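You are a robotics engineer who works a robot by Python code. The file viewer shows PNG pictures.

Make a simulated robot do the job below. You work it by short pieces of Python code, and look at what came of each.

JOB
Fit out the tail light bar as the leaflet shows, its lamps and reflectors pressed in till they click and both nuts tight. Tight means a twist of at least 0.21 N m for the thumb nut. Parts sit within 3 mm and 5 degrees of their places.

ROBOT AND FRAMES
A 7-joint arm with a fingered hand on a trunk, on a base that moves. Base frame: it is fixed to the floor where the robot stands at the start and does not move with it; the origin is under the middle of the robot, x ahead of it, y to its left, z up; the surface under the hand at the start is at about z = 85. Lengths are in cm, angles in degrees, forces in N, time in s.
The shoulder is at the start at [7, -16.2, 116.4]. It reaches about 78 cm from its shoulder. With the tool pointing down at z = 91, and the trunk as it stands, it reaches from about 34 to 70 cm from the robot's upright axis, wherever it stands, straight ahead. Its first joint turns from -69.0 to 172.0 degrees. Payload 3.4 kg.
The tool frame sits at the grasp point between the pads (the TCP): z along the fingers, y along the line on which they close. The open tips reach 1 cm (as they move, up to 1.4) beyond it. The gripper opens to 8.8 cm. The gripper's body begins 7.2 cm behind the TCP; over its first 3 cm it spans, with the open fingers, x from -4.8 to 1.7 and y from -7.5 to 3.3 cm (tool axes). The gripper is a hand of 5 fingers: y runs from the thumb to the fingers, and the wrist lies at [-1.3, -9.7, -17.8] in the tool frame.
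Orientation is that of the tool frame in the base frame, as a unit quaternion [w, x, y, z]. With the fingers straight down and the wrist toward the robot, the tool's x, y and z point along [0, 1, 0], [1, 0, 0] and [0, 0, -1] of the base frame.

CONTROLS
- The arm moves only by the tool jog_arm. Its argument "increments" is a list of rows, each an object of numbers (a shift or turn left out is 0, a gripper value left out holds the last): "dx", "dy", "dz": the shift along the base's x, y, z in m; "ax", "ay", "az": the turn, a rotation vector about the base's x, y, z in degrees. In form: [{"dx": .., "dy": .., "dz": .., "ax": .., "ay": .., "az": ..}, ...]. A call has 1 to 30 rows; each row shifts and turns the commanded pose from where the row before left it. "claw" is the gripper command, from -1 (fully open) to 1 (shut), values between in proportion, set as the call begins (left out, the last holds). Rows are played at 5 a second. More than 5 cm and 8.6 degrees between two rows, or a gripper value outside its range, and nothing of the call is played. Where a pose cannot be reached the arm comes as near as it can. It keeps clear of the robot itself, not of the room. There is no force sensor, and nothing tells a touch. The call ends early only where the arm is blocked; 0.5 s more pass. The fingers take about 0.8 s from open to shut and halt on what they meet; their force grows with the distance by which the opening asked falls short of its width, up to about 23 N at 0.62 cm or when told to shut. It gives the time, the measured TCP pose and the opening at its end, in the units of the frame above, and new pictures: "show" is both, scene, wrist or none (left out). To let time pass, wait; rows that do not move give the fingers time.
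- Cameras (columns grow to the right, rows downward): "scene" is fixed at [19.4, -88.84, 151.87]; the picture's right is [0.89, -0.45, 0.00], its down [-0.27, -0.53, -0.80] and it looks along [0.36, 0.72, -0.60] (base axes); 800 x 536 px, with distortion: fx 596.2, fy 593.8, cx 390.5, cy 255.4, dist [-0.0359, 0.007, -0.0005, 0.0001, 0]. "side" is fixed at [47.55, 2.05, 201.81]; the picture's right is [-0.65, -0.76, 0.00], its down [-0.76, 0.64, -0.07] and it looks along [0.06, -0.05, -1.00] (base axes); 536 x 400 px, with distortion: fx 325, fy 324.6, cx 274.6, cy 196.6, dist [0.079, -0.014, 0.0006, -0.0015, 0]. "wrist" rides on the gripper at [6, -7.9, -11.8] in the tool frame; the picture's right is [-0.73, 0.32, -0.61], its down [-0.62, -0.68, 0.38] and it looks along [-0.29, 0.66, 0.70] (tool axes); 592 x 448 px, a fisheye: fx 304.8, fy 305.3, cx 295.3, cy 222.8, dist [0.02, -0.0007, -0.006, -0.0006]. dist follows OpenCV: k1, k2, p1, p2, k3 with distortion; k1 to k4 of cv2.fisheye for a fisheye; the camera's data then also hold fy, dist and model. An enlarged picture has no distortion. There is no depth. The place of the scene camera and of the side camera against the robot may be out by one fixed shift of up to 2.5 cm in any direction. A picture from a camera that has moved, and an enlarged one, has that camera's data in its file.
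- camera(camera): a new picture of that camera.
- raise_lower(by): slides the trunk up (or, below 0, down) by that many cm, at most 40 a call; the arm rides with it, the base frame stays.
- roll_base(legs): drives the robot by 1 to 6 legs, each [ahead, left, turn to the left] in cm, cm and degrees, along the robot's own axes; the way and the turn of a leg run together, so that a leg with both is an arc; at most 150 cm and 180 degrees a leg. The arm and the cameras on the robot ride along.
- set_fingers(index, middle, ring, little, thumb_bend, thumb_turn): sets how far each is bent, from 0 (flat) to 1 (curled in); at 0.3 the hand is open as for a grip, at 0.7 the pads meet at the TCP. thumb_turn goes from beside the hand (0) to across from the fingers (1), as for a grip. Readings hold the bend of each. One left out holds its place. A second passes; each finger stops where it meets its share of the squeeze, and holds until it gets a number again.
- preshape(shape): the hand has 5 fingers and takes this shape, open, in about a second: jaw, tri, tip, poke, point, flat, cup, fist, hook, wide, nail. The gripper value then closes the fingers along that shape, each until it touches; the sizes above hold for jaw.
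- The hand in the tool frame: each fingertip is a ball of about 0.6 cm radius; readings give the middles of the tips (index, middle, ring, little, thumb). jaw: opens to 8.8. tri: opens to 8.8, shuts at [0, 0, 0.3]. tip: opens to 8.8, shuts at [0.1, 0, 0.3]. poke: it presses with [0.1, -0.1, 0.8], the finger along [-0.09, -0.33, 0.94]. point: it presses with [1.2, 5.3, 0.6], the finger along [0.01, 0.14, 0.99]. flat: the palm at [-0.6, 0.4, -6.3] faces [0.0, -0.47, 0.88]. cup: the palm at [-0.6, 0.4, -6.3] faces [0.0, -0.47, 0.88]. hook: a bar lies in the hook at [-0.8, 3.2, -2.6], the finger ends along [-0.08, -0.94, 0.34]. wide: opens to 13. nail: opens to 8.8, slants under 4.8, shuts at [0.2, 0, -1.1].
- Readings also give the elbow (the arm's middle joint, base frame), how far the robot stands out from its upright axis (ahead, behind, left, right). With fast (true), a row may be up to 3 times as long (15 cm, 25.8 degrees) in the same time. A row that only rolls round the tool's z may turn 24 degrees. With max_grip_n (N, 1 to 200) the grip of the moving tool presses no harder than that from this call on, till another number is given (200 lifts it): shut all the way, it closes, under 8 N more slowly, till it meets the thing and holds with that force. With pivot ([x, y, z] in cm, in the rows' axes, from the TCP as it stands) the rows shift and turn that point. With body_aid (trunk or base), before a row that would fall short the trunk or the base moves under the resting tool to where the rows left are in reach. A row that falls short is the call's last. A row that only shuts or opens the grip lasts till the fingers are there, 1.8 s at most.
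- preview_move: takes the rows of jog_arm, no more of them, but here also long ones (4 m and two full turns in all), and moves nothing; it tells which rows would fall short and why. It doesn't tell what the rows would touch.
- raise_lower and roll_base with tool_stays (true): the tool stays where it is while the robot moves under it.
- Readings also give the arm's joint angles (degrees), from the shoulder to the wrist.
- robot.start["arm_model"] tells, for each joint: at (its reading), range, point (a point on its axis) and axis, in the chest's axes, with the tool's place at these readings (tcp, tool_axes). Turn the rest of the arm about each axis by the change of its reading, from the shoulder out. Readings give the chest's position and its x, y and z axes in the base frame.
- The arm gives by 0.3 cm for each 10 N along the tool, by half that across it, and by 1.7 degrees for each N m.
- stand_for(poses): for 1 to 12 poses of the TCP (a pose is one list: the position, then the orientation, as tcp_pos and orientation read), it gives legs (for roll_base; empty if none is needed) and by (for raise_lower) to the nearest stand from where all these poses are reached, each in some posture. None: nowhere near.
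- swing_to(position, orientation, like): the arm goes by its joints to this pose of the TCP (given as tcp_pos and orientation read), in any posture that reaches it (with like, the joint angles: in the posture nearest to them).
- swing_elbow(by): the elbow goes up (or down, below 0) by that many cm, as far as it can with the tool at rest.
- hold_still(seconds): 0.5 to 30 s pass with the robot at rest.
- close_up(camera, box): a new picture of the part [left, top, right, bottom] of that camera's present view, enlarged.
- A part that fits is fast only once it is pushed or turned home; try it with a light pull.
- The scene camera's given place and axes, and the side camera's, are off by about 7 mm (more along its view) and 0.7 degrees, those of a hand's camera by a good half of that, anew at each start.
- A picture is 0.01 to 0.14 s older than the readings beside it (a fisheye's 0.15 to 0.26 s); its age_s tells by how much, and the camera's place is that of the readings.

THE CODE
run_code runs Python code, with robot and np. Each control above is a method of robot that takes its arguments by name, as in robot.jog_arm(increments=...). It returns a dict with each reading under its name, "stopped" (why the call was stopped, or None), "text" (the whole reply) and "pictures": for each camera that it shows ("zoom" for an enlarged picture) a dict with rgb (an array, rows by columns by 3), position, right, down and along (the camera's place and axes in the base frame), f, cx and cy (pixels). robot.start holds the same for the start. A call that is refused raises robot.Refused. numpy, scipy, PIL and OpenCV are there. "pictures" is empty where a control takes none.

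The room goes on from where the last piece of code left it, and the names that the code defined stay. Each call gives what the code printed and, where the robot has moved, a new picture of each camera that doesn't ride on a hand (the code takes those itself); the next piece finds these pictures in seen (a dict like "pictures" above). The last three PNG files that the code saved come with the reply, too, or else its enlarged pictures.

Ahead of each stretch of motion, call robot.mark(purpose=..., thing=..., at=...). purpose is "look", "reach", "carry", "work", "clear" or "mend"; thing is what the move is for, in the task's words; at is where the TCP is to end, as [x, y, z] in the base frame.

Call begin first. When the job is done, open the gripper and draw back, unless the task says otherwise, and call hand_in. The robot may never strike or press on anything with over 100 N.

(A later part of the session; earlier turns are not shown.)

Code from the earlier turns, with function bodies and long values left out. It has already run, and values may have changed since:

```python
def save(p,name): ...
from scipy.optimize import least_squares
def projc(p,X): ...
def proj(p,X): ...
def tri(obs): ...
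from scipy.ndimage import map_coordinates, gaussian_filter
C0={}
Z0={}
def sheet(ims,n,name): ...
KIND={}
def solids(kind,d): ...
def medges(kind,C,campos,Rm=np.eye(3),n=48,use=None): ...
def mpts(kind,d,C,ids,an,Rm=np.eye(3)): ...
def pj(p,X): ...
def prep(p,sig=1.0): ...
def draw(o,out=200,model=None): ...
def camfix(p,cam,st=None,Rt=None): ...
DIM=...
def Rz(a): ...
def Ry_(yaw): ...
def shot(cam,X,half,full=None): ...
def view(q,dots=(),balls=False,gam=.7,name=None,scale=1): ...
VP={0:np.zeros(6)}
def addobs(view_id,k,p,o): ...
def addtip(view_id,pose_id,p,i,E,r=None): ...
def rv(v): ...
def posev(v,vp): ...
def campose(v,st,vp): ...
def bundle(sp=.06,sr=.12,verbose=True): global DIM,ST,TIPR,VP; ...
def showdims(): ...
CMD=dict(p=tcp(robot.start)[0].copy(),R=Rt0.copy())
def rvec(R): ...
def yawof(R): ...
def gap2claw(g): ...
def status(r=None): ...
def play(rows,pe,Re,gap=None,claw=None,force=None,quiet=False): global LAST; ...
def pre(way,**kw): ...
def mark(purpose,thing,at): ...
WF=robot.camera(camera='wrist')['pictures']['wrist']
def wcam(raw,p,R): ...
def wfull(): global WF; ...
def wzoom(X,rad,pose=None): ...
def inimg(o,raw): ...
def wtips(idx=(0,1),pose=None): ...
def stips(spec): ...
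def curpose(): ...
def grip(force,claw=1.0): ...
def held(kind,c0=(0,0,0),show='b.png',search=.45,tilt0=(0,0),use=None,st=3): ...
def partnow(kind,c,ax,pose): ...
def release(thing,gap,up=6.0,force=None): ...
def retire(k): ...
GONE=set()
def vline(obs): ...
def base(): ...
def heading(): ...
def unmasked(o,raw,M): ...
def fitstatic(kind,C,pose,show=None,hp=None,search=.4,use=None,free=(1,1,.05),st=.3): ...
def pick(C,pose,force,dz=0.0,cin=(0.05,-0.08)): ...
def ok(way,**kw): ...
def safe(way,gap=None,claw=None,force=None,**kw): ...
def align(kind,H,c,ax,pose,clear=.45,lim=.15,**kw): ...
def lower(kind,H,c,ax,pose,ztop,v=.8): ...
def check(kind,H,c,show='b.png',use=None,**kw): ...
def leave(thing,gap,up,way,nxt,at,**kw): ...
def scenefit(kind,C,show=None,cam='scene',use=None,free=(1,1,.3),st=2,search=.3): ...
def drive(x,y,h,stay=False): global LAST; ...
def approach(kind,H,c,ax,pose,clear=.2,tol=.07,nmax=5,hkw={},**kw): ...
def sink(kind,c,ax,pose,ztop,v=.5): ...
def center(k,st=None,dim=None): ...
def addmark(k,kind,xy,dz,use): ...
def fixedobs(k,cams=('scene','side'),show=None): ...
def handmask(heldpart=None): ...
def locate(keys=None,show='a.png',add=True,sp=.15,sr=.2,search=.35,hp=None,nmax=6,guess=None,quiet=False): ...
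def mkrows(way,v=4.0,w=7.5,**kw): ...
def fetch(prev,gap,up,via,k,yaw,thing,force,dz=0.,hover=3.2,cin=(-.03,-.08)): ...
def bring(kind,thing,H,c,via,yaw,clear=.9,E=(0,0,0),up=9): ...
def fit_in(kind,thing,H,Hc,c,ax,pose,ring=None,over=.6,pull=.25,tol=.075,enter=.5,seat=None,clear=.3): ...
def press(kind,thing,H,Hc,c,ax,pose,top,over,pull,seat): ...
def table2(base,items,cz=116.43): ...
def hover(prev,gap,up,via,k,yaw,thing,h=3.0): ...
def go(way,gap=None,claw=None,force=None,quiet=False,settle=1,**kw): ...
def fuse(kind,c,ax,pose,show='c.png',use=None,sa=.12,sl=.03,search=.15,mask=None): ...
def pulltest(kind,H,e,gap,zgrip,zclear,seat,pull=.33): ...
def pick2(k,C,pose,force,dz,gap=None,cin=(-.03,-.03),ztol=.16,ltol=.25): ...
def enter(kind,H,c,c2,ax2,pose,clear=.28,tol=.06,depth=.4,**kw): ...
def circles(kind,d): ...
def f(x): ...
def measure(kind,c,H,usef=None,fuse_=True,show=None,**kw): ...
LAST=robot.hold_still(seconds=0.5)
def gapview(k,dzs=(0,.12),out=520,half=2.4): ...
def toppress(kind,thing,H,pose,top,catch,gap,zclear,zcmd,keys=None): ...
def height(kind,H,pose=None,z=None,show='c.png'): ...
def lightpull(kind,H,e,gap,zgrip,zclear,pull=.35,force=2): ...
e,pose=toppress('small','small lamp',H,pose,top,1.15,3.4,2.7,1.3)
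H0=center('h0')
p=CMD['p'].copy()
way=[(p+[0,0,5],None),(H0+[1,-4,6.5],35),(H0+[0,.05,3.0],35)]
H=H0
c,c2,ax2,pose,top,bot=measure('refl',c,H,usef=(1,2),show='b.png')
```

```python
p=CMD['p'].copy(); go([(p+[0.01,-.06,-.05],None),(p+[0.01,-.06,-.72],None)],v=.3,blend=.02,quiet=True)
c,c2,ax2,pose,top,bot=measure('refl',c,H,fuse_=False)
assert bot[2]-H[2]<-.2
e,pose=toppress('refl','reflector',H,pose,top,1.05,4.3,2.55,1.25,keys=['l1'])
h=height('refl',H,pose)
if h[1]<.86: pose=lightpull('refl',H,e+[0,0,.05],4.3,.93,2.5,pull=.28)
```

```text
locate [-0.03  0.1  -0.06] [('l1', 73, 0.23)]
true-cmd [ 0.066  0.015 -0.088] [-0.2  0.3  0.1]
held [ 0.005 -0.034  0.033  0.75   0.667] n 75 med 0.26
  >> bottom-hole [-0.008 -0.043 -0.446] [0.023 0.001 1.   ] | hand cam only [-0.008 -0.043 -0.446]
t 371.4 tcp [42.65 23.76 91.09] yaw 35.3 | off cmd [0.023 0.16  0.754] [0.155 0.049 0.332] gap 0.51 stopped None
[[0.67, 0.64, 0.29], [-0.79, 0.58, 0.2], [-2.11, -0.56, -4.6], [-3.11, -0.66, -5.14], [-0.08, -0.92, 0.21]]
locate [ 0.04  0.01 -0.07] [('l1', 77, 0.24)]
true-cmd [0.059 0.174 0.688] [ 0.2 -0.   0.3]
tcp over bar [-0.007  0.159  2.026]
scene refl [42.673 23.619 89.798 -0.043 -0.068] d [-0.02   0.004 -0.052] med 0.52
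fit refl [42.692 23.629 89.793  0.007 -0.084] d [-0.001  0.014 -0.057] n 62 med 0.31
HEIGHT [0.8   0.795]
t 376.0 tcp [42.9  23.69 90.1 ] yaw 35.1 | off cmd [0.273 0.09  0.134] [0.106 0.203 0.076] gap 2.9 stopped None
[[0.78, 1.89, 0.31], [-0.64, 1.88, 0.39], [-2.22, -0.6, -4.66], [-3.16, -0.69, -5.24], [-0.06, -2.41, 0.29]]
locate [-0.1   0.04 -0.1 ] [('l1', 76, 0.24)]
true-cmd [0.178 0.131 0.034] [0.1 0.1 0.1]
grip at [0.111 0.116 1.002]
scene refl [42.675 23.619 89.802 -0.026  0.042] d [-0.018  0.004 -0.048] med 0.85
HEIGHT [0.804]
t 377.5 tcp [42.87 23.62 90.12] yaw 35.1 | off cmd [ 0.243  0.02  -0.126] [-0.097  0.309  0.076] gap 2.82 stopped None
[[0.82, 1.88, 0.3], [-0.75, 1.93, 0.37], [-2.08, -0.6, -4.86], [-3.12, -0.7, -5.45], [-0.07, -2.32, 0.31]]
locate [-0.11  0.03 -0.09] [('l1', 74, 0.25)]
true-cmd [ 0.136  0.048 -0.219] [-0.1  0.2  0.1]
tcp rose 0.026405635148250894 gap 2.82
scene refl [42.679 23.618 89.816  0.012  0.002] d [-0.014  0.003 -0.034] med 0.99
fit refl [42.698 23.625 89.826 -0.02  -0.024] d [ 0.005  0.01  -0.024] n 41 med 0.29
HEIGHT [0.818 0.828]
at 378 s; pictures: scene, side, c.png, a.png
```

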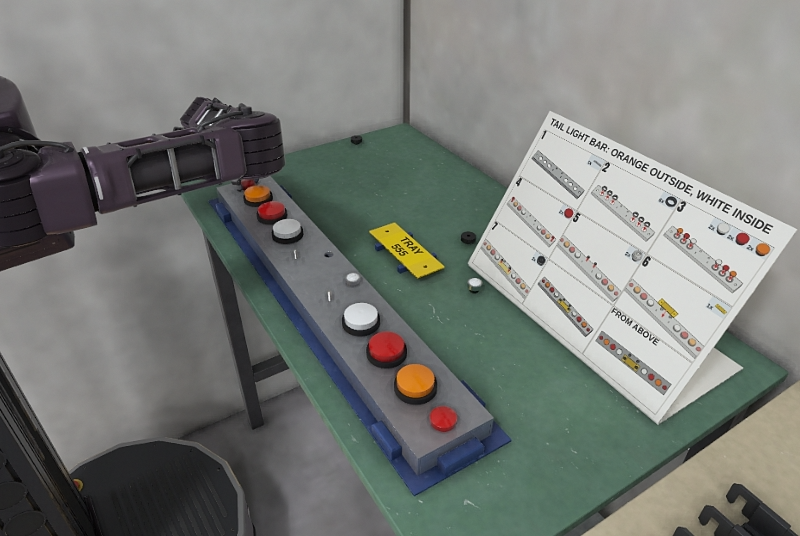

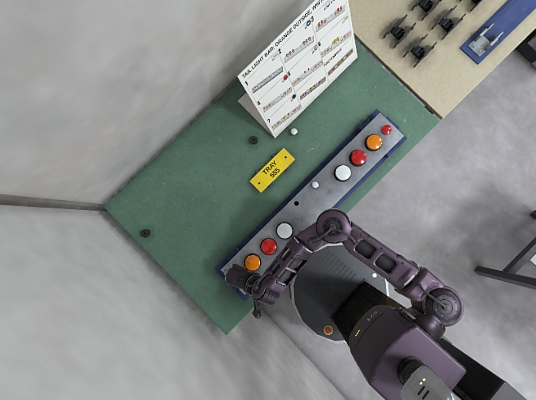

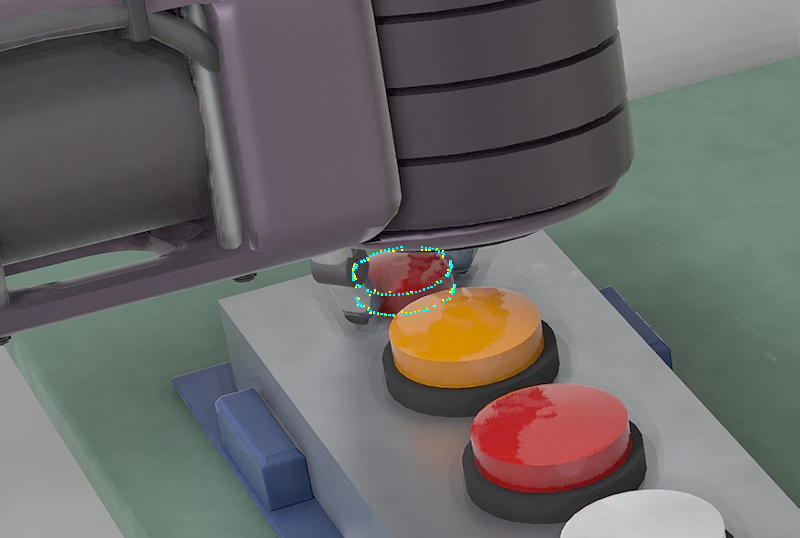

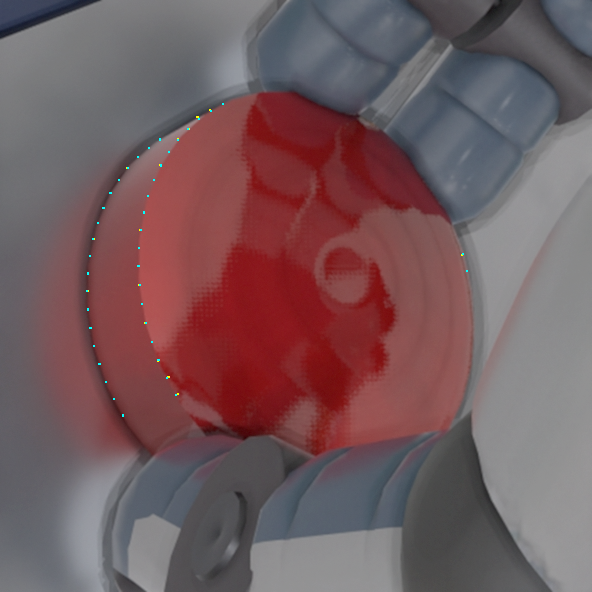

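```python
Sa=center('smallA'); print(Sa)
leave('reflector',4.4,5.5,[([56,-3,96],15),(Sa+[-3,2,7],0),(Sa+[0,0,3.0],-3)],'small lamp',Sa)
GONE.discard('f0'); addmark('mR','small',center('sR'),.9,(0,1,3))
pose=locate(keys=['smallA','nutR'],show=None); a=fitstatic('small',Sa,pose,'b.png',search=.2); save(WF,'a.png')
print('f0',end=' '); height('refl',center('h0'),show=None)
for k in ('l1','l2'):
    print(k,end=' '); scenefit(KIND[k],center(k),use=(0,1),free=(.03,.03,.3),st=.1,search=.1)
view(shot('scene',Sa+[0,0,2],6),name='c.png')
```

```text
[ 68.587 -23.284  86.875]
t 383.6 tcp [ 68.72 -23.16  89.8 ] yaw -3.0 | off cmd [ 0.133  0.124 -0.075] [-0.079  0.083  0.   ] gap 4.39 stopped None
locate [-0.01 -0.12 -0.18] [('smallA', 145, 0.34), ('nutR', 143, 0.71)]
true-cmd [ 0.125  0.002 -0.251] [-0.1  0.   0.1]
fit small [ 68.582 -23.279  86.886   0.002   0.015] d [-0.005  0.005  0.011] n 160 med 0.27
f0 scene refl [42.68  23.618 89.811  0.061  0.019] d [-0.013  0.002 -0.039] med 1.11
HEIGHT [0.812]
l1 scene lamp [43.166 17.137 90.795 -0.     0.   ] d [-0.007  0.001 -0.123] med 0.66
l2 scene lamp [43.732  9.665 91.072 -0.004  0.002] d [0.005 0.    0.154] med 1.64
at 384 s; pictures: scene, side, b.png, a.png, c.png
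```

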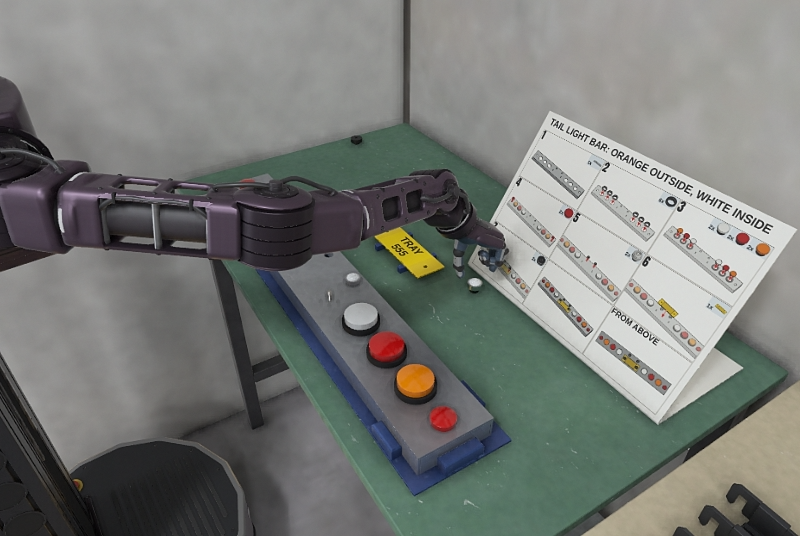

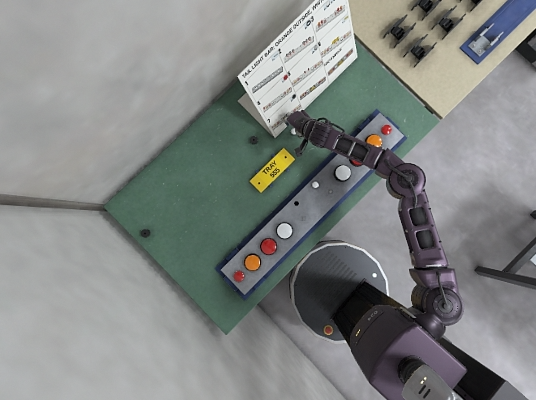

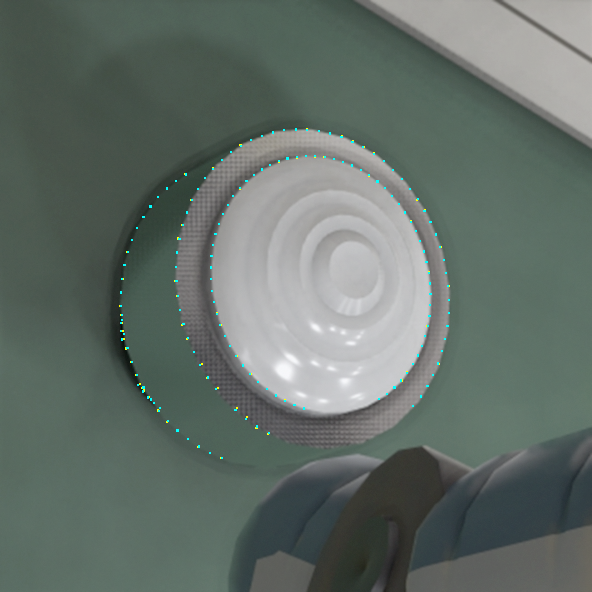

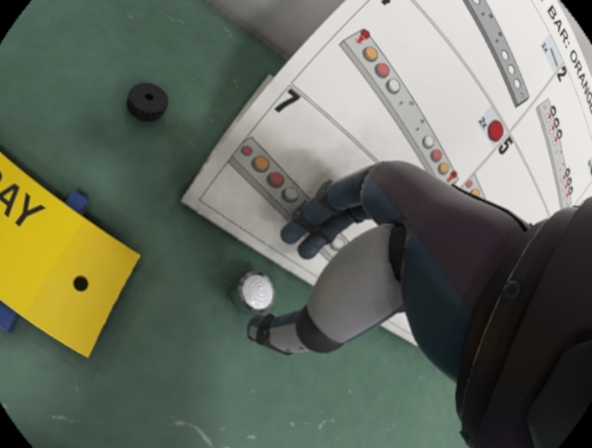

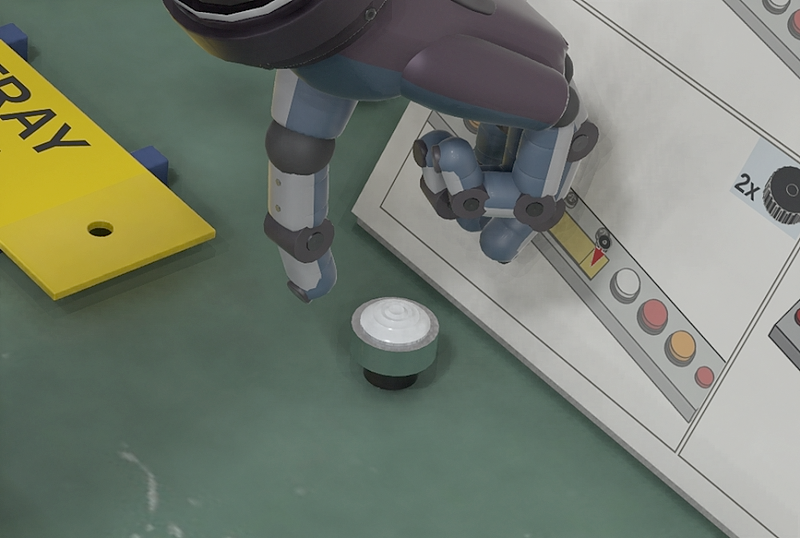

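```python
pose_=(pose[0]+[-.05,0,.17],pose[1])
c,ax=pick2('smallA',a,pose_,7,dz=.0,gap=3.6,cin=(0,-.12),ztol=.2,ltol=.22)
H=center('sL'); mark('carry','small lamp',H+[0,0,.9]); p=CMD['p']
safe([(p+[-.5,0,7],None),(H+[2.5,-1.5,6],22),(H-Ry_(25)@(c+[.05,.1,0])+[0,0,2.6],25)],force=10,settle=2)
c,ax=held('small',c,search=.3,show=None)
c,c2,ax2,pose,top,bot=measure('small',c,H,usef=(1,2,3),show='b.png'); print(LAST['joint angles'])
```

```text
locate [ 0.05  0.05 -0.2 ] [('smallA', 123, 0.48)]
true-cmd [ 0.096  0.085 -0.235] [-0.1  0.  -0. ]
left to go [-0.021 -0.083  0.154]
t 386.7 tcp [ 68.67 -23.25  86.95] yaw -3.0 | off cmd [ 0.043  0.037 -0.016] [-0.079  0.083  0.   ] gap 1.79 stopped None
[[0.78, 1.31, 0.33], [-0.65, 1.49, 0.24], [-2.13, -0.64, -5.07], [-3.0, -0.69, -5.56], [0.02, -1.74, 0.22]]
held [-0.11  -0.071 -0.212  0.502  0.381] n 168 med 0.48
Traceback (most recent call last):
  File "code97", line 5, in <module>
    safe([(p+[-.5,0,7],None),(H+[2.5,-1.5,6],22),(H-Ry_(25)@(c+[.05,.1,0])+[0,0,2.6],25)],force=10,settle=2)
    ~~~~^^^^^^^^^^^^^^^^^^^^^^^^^^^^^^^^^^^^^^^^^^^^^^^^^^^^^^^^^^^^^^^^^^^^^^^^^^^^^^^^^^^^^^^^^^^^^^^^^^^^
  File "code26", line 11, in safe
    if not ok(way,**kw): raise RuntimeError('not in reach')
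           ~~^^^^^^^^^^
  File "code26", line 7, in ok
    rows,pe,Re=mkrows(way,**kw); r=robot.preview_move(increments=rows[:30]); g=r['text'].startswith('every row is in reach')
               ~~~~~~^^^^^^^^^^
  File "code45", line 5, in mkrows
    rows,pe,Re=_mk(way,v=v,w=w,**kw)
               ~~~^^^^^^^^^^^^^^^^^^
TypeError: mkrows() got an unexpected keyword argument 'settle'
at 387 s; pictures: scene, side, 1256_zoom.png, 1258_zoom.png
```

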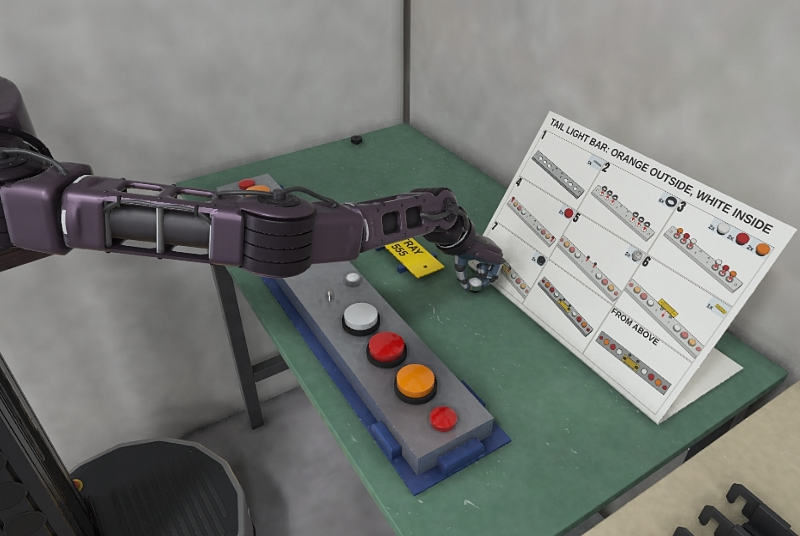

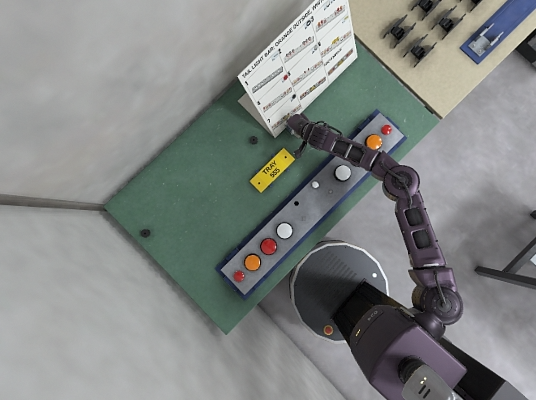

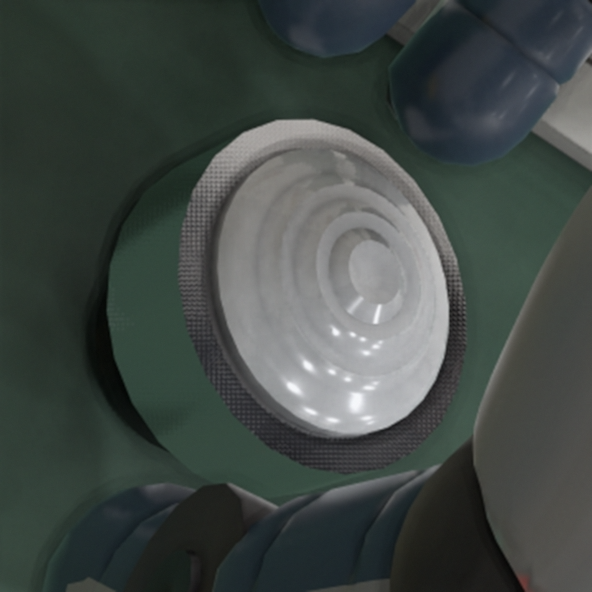

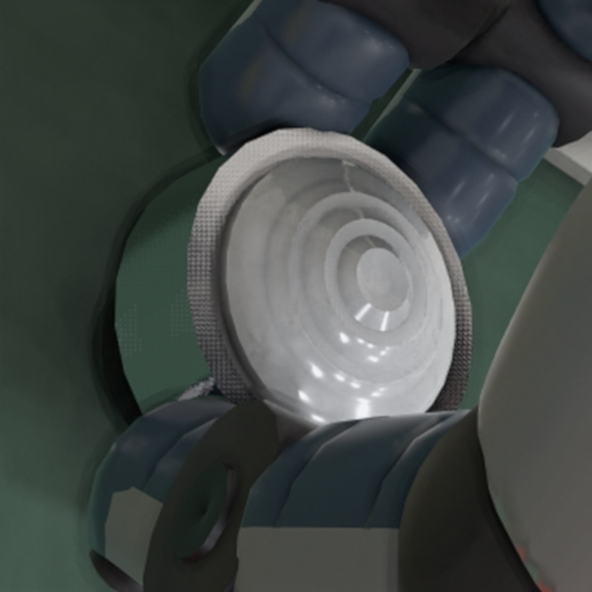

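```python
def safe(way,gap=None,claw=None,force=None,settle=1,**kw):
    if not ok(way,**kw): raise RuntimeError('not in reach')
    return go(way,gap=gap,claw=claw,force=force,settle=settle,**kw)
safe([(p+[-.5,0,7],None),(H+[2.5,-1.5,6],22),(H-Ry_(25)@(c+[.05,.1,0])+[0,0,2.6],25)],force=10,settle=2)
c,ax=held('small',c,search=.3,show=None)
c,c2,ax2,pose,top,bot=measure('small',c,H,usef=(1,2,3),show='b.png'); print(LAST['joint angles'])
```

```text
t 390.2 tcp [48.86 -6.86 91.44] yaw 25.2 | off cmd [0.244 0.096 0.054] [0.062 0.097 0.163] gap 1.71 stopped None
held [-0.141 -0.079 -0.199  0.266 -0.469] n 164 med 0.47
locate [-0.04 -0.03 -0.2 ] [('sL', 21, 0.44), ('l3', 90, 0.24), ('l2', 91, 0.26)]
true-cmd [ 0.204  0.064 -0.142] [0.  0.  0.2]
held [-0.142 -0.073 -0.196  0.44  -0.525] n 163 med 0.48
fuse moved [ 0.019 -0.014 -0.049] n 129 med 0.26
  >> bottom-hole [ 0.159 -0.087  0.547] [0.004 0.011 1.   ] | hand cam only [ 0.141 -0.074  0.596]
[87.2, 55.0, -102.3, 119.4, 48.7, -56.2, 61.3]
at 390 s; pictures: scene, side, b.png, c.png
```

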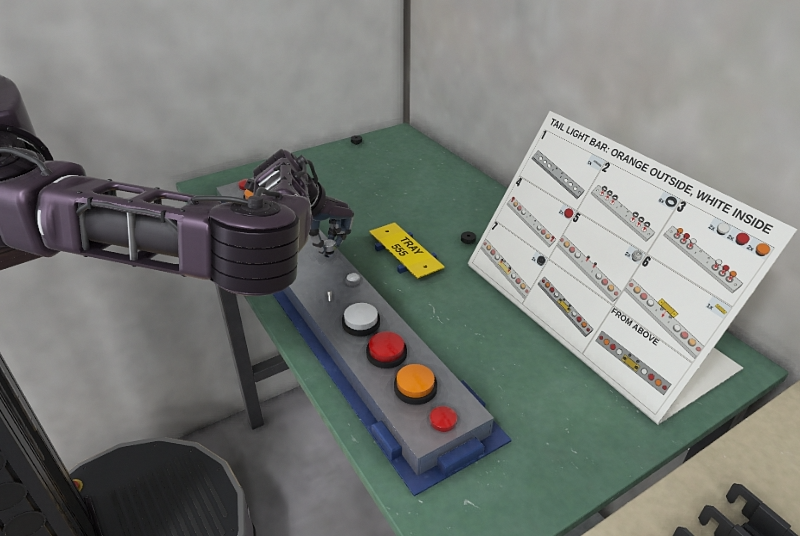

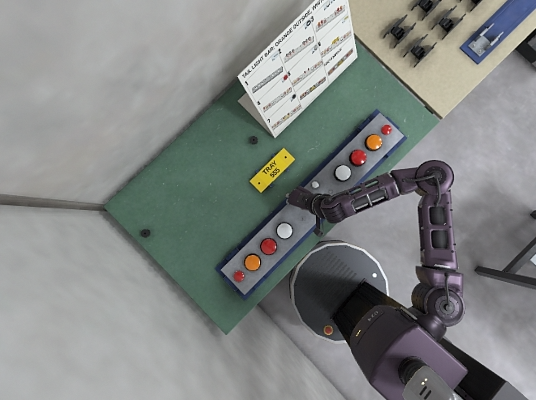

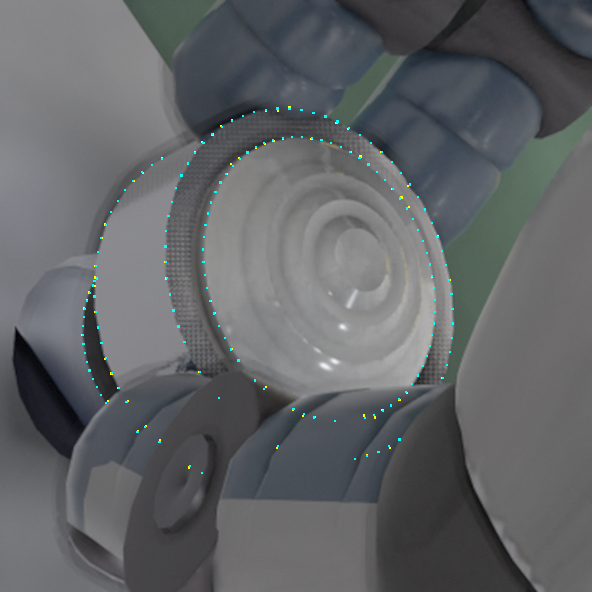

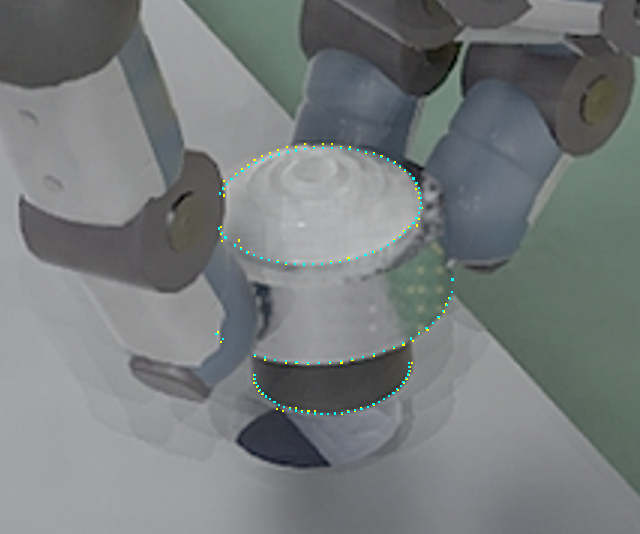

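```python
def enter(kind,H,c,c2,ax2,pose,clear=.28,tol=.06,depth=.4,**kw):
    top,bot,a=partnow(kind,c2,ax2,pose)
    for i in range(5):
        d=H-bot; lat=np.hypot(*d[:2])
        if i>0 and lat<tol: break
        dz=d[2]+clear; dz=dz if abs(dz)>.15 else 0; dd=d[:2]*(.8 if lat>.035 else 0)
        go([(CMD['p']+[dd[0],dd[1],dz],None)],v=.4 if i==0 else .15,quiet=True,settle=3)
        c,c2,ax2,pose,top,bot=measure(kind,c,H,**kw)
    go([(CMD['p']+[0,0,H[2]-depth-bot[2]],None)],v=.35,quiet=True,settle=1)
    c,c2,ax2,pose,top,bot=measure(kind,c,H,show='b.png',**kw)
    return c,pose,top,bot
c,pose,top,bot=enter('small',H,c,c2,ax2,pose,usef=(1,2,3),tol=.06,depth=.35)
```

```text
locate [-0.01 -0.04 -0.  ] [('l3', 90, 0.24), ('l2', 90, 0.23)]
true-cmd [ 0.264  0.051 -0.18 ] [-0.   0.   0.1]
held [-0.142 -0.076 -0.197  0.311 -0.431] n 162 med 0.48
fuse moved [-0.006 -0.014 -0.044] n 131 med 0.29
  >> bottom-hole [ 0.062 -0.03   0.249] [0.004 0.01  1.   ] | hand cam only [ 0.072 -0.016  0.293]
locate [ 0.03 -0.01  0.01] [('l3', 90, 0.25), ('l2', 90, 0.27)]
true-cmd [ 0.202  0.035 -0.234] [-0.   0.   0.1]
held [-0.138 -0.082 -0.206  0.479 -0.464] n 159 med 0.49
fuse moved [ 0.022 -0.015 -0.05 ] n 134 med 0.47
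  >> bottom-hole [-0.028 -0.027  0.198] [0.005 0.013 1.   ] | hand cam only [-0.051 -0.01   0.248]
locate [-0.01  0.03 -0.02] [('l3', 91, 0.24), ('l2', 90, 0.25)]
true-cmd [ 0.123  0.003 -0.122] [-0.1  0.   0.1]
held [-0.136 -0.076 -0.217  0.132 -0.988] n 152 med 0.49
fuse moved [ 0.045 -0.034 -0.13 ] n 106 med 0.53
  >> bottom-hole [-0.065 -0.059 -0.308] [-0.003  0.005  1.   ] | hand cam only [-0.107 -0.048 -0.178]
at 393 s; pictures: scene, side, b.png, c.png
```

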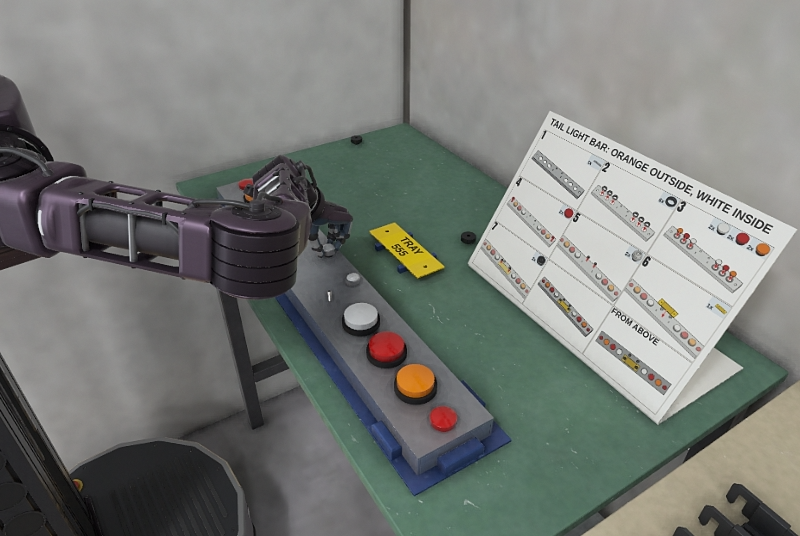

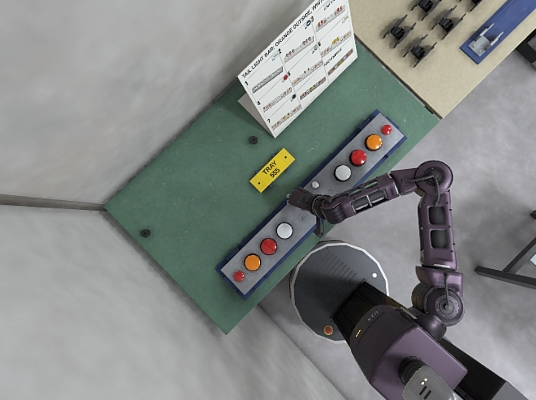

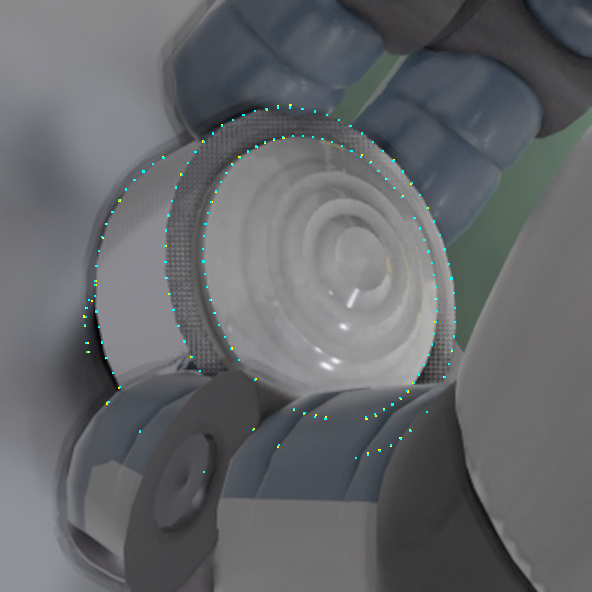

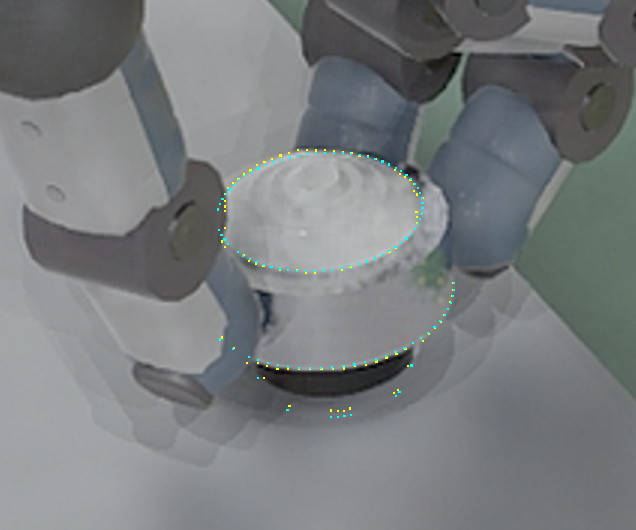

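```python
GONE.add('sL')
e,pose=toppress('small','small lamp',H,pose,top,1.17,3.5,2.7,1.3)
h=height('small',H,pose)
if h[1]<.97: pose=lightpull('small',H,e+[0,0,.1],3.4,.95,2.7,pull=.27)
```

```text
t 400.1 tcp [48.86 -6.77 91.14] yaw 25.3 | off cmd [0.316 0.232 0.72 ] [ 0.202 -0.536  0.321] gap 0.3 stopped None
[[0.72, 0.65, 0.38], [-0.69, 0.5, 0.22], [-2.08, -0.61, -4.54], [-3.0, -0.71, -5.25], [0.04, -0.9, 0.28]]
locate [-0.06  0.01 -0.12] [('l3', 90, 0.24), ('l2', 90, 0.25)]
true-cmd [0.252 0.239 0.6  ] [ 0.1 -0.6  0.2]
tcp over bar [0.129 0.236 2.022]
scene small [48.653 -6.996 89.707  0.006 -0.019] d [-0.014  0.003 -0.239] med 0.98
fit small [48.667 -7.004 89.917 -0.024 -0.002] d [ 0.    -0.006 -0.028] n 44 med 0.27
HEIGHT [0.709 0.919]
t 404.4 tcp [48.75 -6.94 90.06] yaw 25.1 | off cmd [0.206 0.062 0.09 ] [ 0.035 -0.158  0.066] gap 2.39 stopped None
[[0.7, 1.53, 0.42], [-0.66, 2.12, 0.23], [-2.08, -0.61, -4.54], [-3.0, -0.71, -5.25], [-0.01, -1.98, 0.24]]
locate [ 0.04 -0.03 -0.09] [('l3', 90, 0.24), ('l2', 90, 0.25)]
true-cmd [ 0.242  0.032 -0.002] [ 0.1 -0.2  0.1]
grip at [0.118 0.029 0.971]
scene small [48.65  -6.993 89.909  0.031  0.011] d [-0.018  0.006 -0.037] med 0.49
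HEIGHT [0.91]
t 405.9 tcp [48.63 -6.83 90.  ] yaw 25.3 | off cmd [ 0.086  0.172 -0.24 ] [-0.035  0.158  0.321] gap 2.4 stopped None
[[0.83, 1.44, 0.35], [-0.72, 2.01, 0.3], [-2.12, -0.58, -4.86], [-3.11, -0.72, -5.41], [0.03, -1.76, 0.18]]
locate [ 0.   -0.08 -0.02] [('l3', 90, 0.25), ('l2', 90, 0.25)]
true-cmd [ 0.091  0.088 -0.258] [-0.1  0.1  0.1]
tcp rose 0.013853970601374499 gap 2.4
scene small [48.646 -6.992 89.913  0.046  0.007] d [-0.021  0.007 -0.032] med 0.48
fit small [48.663 -7.006 89.934 -0.04  -0.063] d [-0.004 -0.007 -0.011] n 35 med 0.26
HEIGHT [0.915 0.936]
at 406 s; pictures: scene, side, c.png, a.png
```

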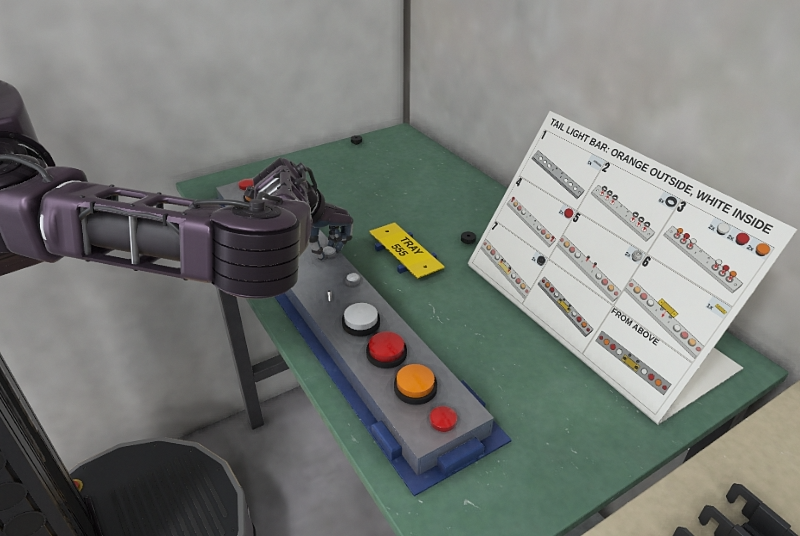

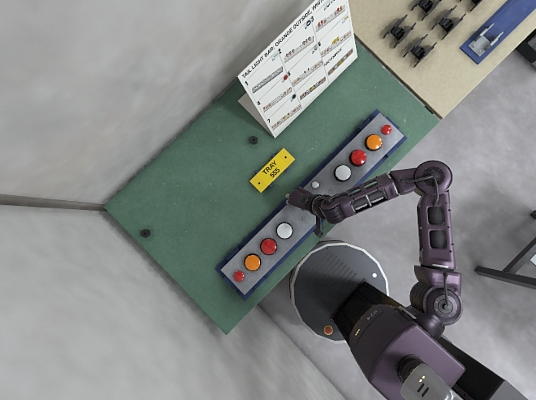

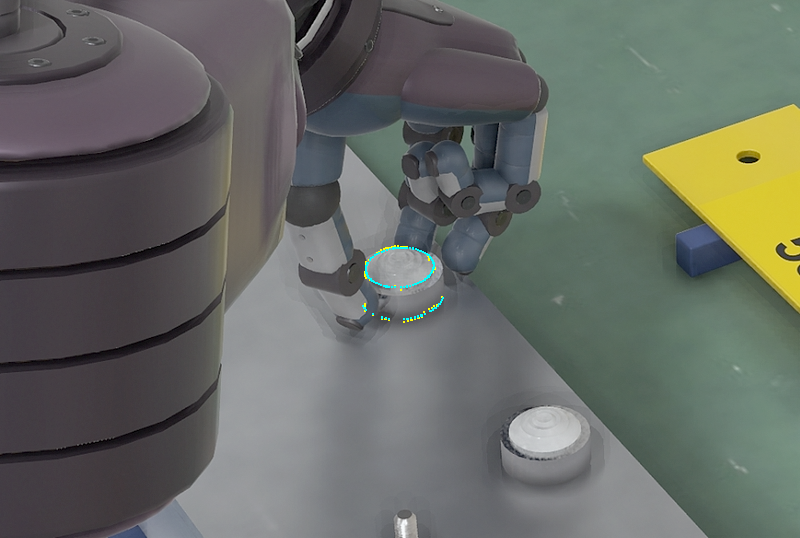

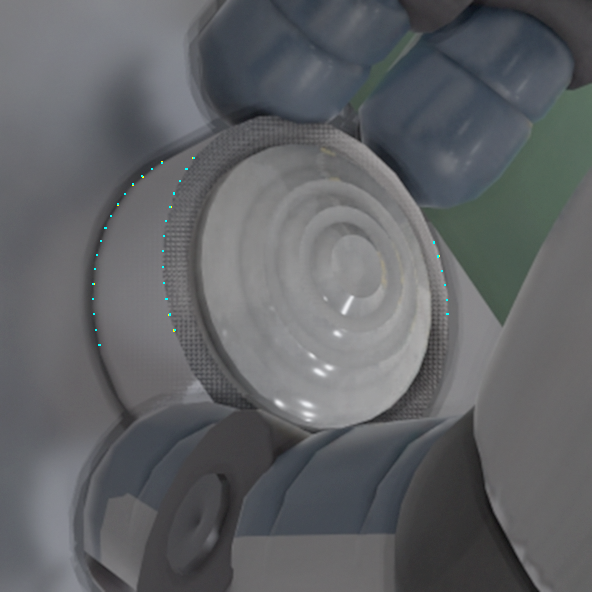

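```python
addmark('mL','small',center('sL'),.9,(0,1,3))
PS=shot('scene',[66.5,-8.5,86.2],6.5); view(PS,name='a.png',gam=.8)
PD=shot('side',[66.5,-8.5,86.2],8); view(PD,name='b.png',gam=.8,scale=1.5)
wfull(); ims=[]; WST=[]
for X in ([43.2,-6.4,89.8],[44,-17.4,89.8]):
    raw=wzoom(X,1.6,pose)
    if raw is not None: q=wcam(raw,*pose); WST.append(q); ims.append(view(q))
sheet(ims,2,'c.png')
```

```text
at 406 s; pictures: a.png, b.png, c.png
```

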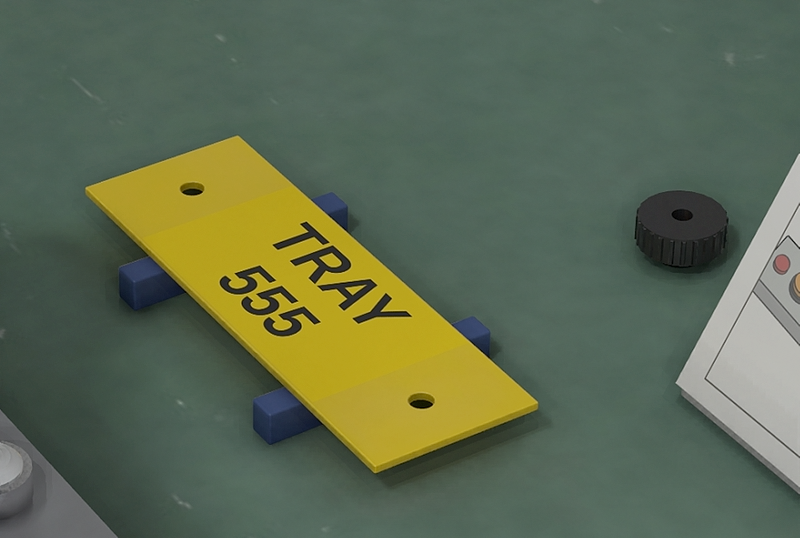

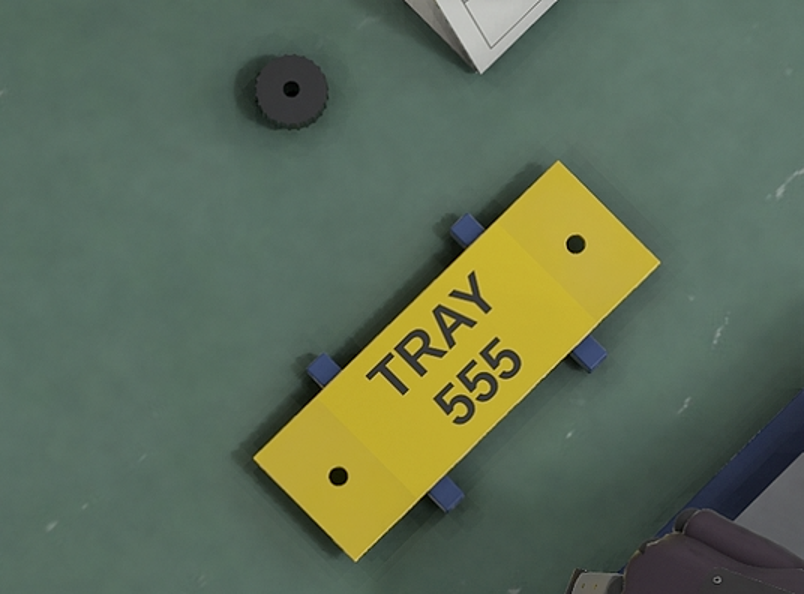

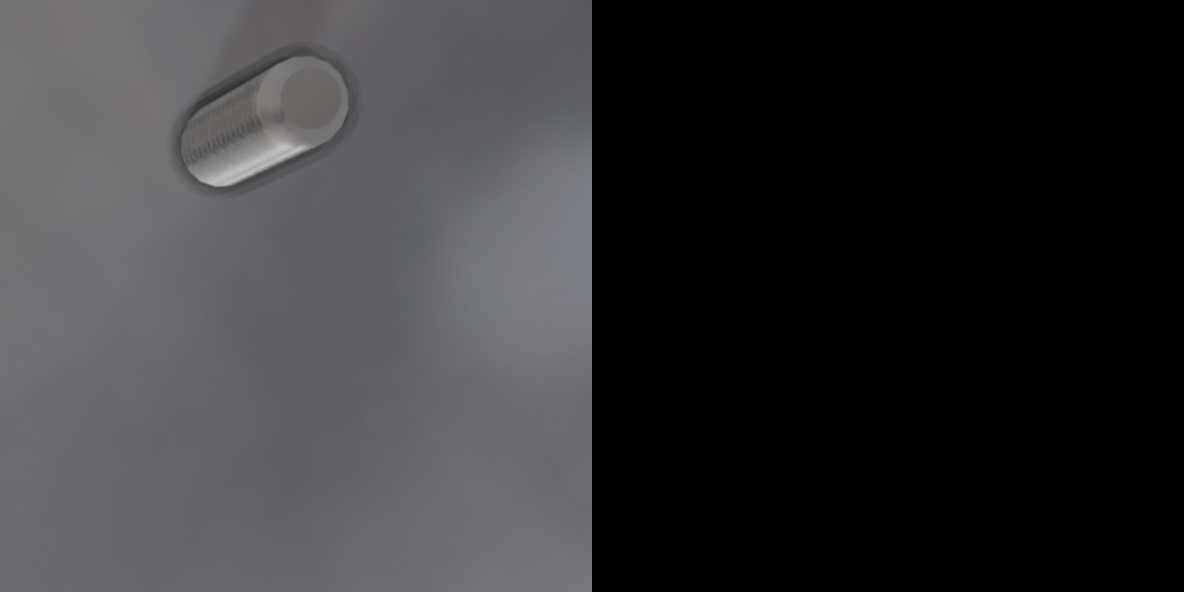

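```python
ps={'FL':((238,136),(254,458)),'NL':((85,187),(356,561)),'NR':((376,469),(661,263)),'FR':((538,402),(559,161)),'hL':((192,189),(338,476)),'hR':((421,400.5),(576,244)),'stickNL':((119.5,266),(447,512)),'stickNR':((253.5,398),(590,373))}
PP={}
for k,(u,v) in ps.items():
    PP[k],r=tri([(PS,u),(PD,(np.array(v)+.5)/1.5-.5)]); print(k,PP[k],r)
print('len',np.linalg.norm(PP['FL']-PP['FR']),np.linalg.norm(PP['NL']-PP['NR']),'wid',np.linalg.norm(PP['FL']-PP['NL']),np.linalg.norm(PP['FR']-PP['NR']),'holes',np.linalg.norm(PP['hL']-PP['hR']))
d=PP['hL']-PP['hR']; print('yaw',np.degrees(np.arctan2(-d[0],d[1])),'mid',(PP['hL']+PP['hR'])/2,np.mean([PP[k] for k in('FL','NL','NR','FR')],0))
d=center('h1')-center('h6'); BY=np.degrees(np.arctan2(-d[0],d[1])); BC=(center('h1')+center('h6'))/2; print('bar yaw',BY,BC)
_circ2=circles; _sol=solids
def circles(kind,d):
    if kind=='stud': return [(d['Rt'],0),(d['R'],-d['ch']),(d['R'],-d['H'])]
    return _circ2(kind,d)
def solids(kind,d):
    if kind=='stud': return [(-d['H'],-d['ch'],-1,d['R']),(-d['ch'],0,-1,d['Rt']+.02)]
    return _sol(kind,d)
SD=dict(R=.3,Rt=.2,ch=.1,H=1.7); DIM['stud']=SD
q=WST[0]; tipL,r=tri([(q,(310,97)),(camfix(Z0['studL']['side'],'side'),proj(Z0['studL']['side'],C0['studL'])[0]+np.array([-2,30])*8/200*Z0['studL']['side']['f']/113)]); print(tipL,r,Rz(-BY)@(tipL-BC))
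ims=[]
for k,sg in (('studL',1),('studR',-1)):
    b=Rz(-BY)@(tipL-BC); X=BC+Rz(BY)@[b[0],sg*b[1],b[2]]
    for cam in('scene','side','wrist'):
        q=wcam(Z0[k][cam],*posev(0,VP)) if cam=='wrist' else camfix(Z0[k][cam],cam)
        ids,an=medges('stud',X,q['position'],n=16); U=pj(q,mpts('stud',SD,X,ids,an)); ims.append(draw(dict(p=q,E=U,k=k,cam=cam),400))
sheet(ims,3,'a.png')
```

```text
FL [65.309  0.197 86.484] [0.02, 0.02]
NL [59.577 -0.23  86.525] [0.01, 0.01]
NR [ 60.838 -17.129  86.402] [0.04, 0.04]
FR [ 66.552 -16.691  86.512] [0.02, 0.02]
hL [62.605 -1.861 86.472] [0.01, 0.01]
hR [ 63.559 -15.026  86.507] [0.01, 0.01]
stickNL [58.809 -4.247 86.177] [0.06, 0.06]
stickNR [ 59.385 -12.169  86.131] [0.09, 0.09]
len 16.933563777599314 16.94705089740311 wid 5.748749078483709 5.731964711630697 holes 13.19957599403727
yaw 4.141070827979222 mid [63.082 -8.443 86.49 ] [63.069 -8.463 86.481]
bar yaw 4.231568262522016 [ 45.31  -11.754  88.998]
[43.221 -5.275 90.803] [0.03, 0.03] [-1.605  6.616  1.804]
at 406 s; pictures: a.png
```

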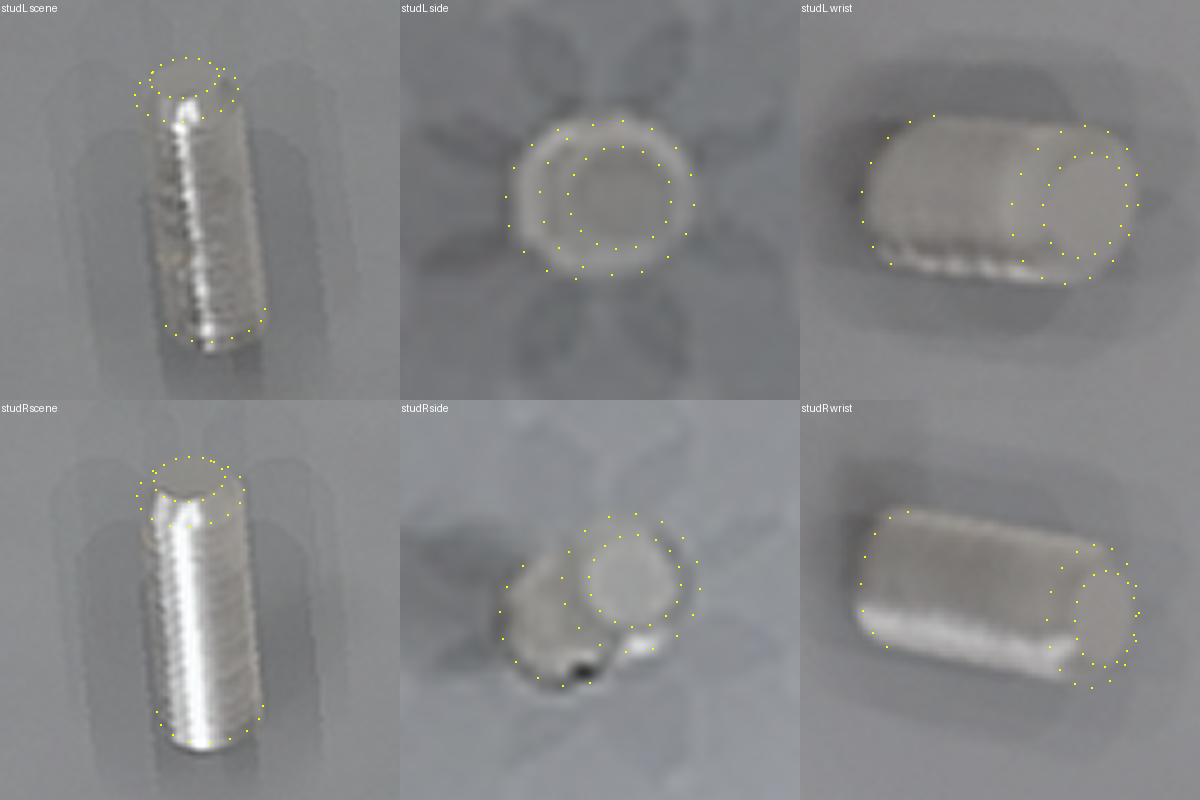

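```python
SD.update(R=.288,Rt=.19,ch=.1,H=1.78)
STUD={k:BC+Rz(BY)@[-1.6,sg*6.6,1.78] for k,sg in(('L',1),('R',-1))}; print(STUD)
PC=np.array([63.075,-8.45,86.49]); PY=4.14
leave('small lamp',3.6,3.5,[(CMD['p']+[3,0,5],18)],'plate',PC,v=3) if False else None
p=CMD['p'].copy(); way=[(p+[0,0,5],None),(PC+[-3,0,7.5],8),(PC+[0,0,3.2],PY)]
assert ok(way)
mark('clear','small lamp',p+[0,0,4]); play([{}],CMD['p'],CMD['R'],gap=3.8,quiet=True)
mark('reach','plate',PC+[0,0,.2]); go(way,gap=7.2,force=10,settle=2)
PL=dict(L=16.94,W=5.74,hs=6.6,hr=.39,t=.3)
def platepts(n=40):
    P=[];T=[];L,W=PL['L']/2,PL['W']/2
    for x in(-W,W):
        for y in np.linspace(-L+.3,L-.3,n): P.append([x,y,0]);T.append([0,1,0])
    for y in(-L,L):
        for x in np.linspace(-W+.3,W-.3,n//2): P.append([x,y,0]);T.append([1,0,0])
    for y in(-PL['hs'],PL['hs']):
        for a in np.arange(24)*np.pi/12: P.append([PL['hr']*np.cos(a),y+PL['hr']*np.sin(a),0]);T.append([-np.sin(a),np.cos(a),0])
    return np.array(P,float),np.array(T,float)
PLP,PLT=platepts()
def platemodel(campos,C,R):
    """edge points of high contrast: on sides that face the camera take the lower edge, elsewhere the upper"""
    cl=R.T@(campos-C); P=PLP.copy(); N=np.cross(PLT,[0,0,1.]); hole=np.arange(len(P))>=len(P)-48
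    out=np.where(hole[:,None],np.c_[-P[:,0],np.sign(P[:,1])*PL['hs']-P[:,1],0*P[:,0]],N*np.sign((N*P).sum(1))[:,None])
    face=((cl-P)*out).sum(1)>0; P[face,2]=-PL['t']
    keep=~(hole&face); return P[keep],PLT[keep]
def platefit(C,R,pose,cams=('wrist','scene'),show='b.png',sp=.4,sr=2.,search=(14,6,4,3)):
    Q=[]
    if 'wrist' in cams:
        wfull(); M=handmask(None)
        for y in(-6,0,6):
            raw=wzoom(C+R@[0,y,0],3.6,pose)
            if raw is not None: Q.append(wcam(raw,*pose))
    if 'scene' in cams: q=shot('scene',C,6.5); prep(q); Q.append(q)
    if 'side' in cams: q=shot('side',C,7.5); prep(q); Q.append(q)
    x=np.zeros(6)
    for it,w in enumerate(search):
        O=[]; Cx,Rx=C+x[:3],rv(x[3:])@R
        for q in Q:
            P,T=platemodel(q['position'],Cx,Rx); U=pj(q,Cx+P@Rx.T); D=pj(q,Cx+(P+.01*T)@Rx.T)-U; N=np.c_[D[:,1],-D[:,0]]; N/=np.linalg.norm(N,axis=1)[:,None]
            Hh,Ww=q['rgb'].shape[:2]; m=(U[:,0]>8)&(U[:,0]<Ww-8)&(U[:,1]>8)&(U[:,1]<Hh-8)
            if q['cam']=='wrist':
                u=projc(WF,np.c_[(U-[q['cx'],q['cy']])/q['f'],np.ones(len(U))]).round().astype(int); m&=M[np.clip(u[:,1],0,447),np.clip(u[:,0],0,591)]==0
            P,U,N=P[m],U[m],N[m]; im=q['rgb'].astype(np.float32); Y=gaussian_filter((im[...,0]+im[...,1])/2-im[...,2],.8)
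            s=np.arange(-w,w+.01,.25); S=U[:,None]+N[:,None]*s[None,:,None]; V=map_coordinates(Y,[S[...,1],S[...,0]],order=1); G=np.abs(np.gradient(V,axis=1))*4
            j=G.argmax(1); g=G[np.arange(len(j)),j]; k=(g>8)&(j>0)&(j<len(s)-1); O.append((q,P[k],(U+N*s[j][:,None])[k],N[k]))
        def f(x):
            Cx,Rx=C+x[:3],rv(x[3:])@R; f.r=[((pj(q,Cx+P@Rx.T)-E)*N).sum(1) for q,P,E,N in O]; r=np.concatenate(f.r)
            return np.r_[r/(1+(r/(3 if it==0 else .9))**2)**.42/2,x[:3]/sp,x[3:]/sr]
        x=least_squares(f,x).x
    f(x); Cx,Rx=C+x[:3],rv(x[3:])@R
    print('plate',Cx,'rot',rvec(Rx).round(2),[(o[0]['cam'],len(r),round(float(np.median(np.abs(r))),2)) for o,r in zip(O,f.r) if len(r)])
    if show: sheet([view(q,[E,pj(q,Cx+P@Rx.T)]).resize((592,int(592*q['rgb'].shape[0]/q['rgb'].shape[1]))).crop((0,0,592,592)) for q,P,E,N in O],2,show)
    return Cx,Rx
pose=locate(keys=['nutR','mL','mR'],show=None); save(WF,'a.png')
Cp,Rp=platefit(PC,Rz(PY),pose,cams=('wrist',),sp=.2,sr=.2)
```

```text
{'L': array([43.228, -5.29 , 90.778]), 'R': array([ 44.202, -18.454,  90.778])}
t 409.3 tcp [63.3  -8.5  89.47] yaw 4.1 | off cmd [ 0.225 -0.05  -0.22 ] [-0.408  0.066 -0.006] gap 7.09 stopped None
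Traceback (most recent call last):
  File "code103", line 55, in <module>
    pose=locate(keys=['nutR','mL','mR'],show=None); save(WF,'a.png')
  File "code43", line 50, in locate
    x=least_squares(f,x).x
      ~~~~~~~~~~~~~^^^^^
  File "code43", line 42, in f
    f.r=r; r=np.concatenate(r); return np.r_[r/(1+(r/f.sc)**2)**.4/2,x[:3]/sp,x[3:]/sr]
             ~~~~~~~~~~~~~~^^^
ValueError: need at least one array to concatenate
at 409 s; pictures: scene, side
```

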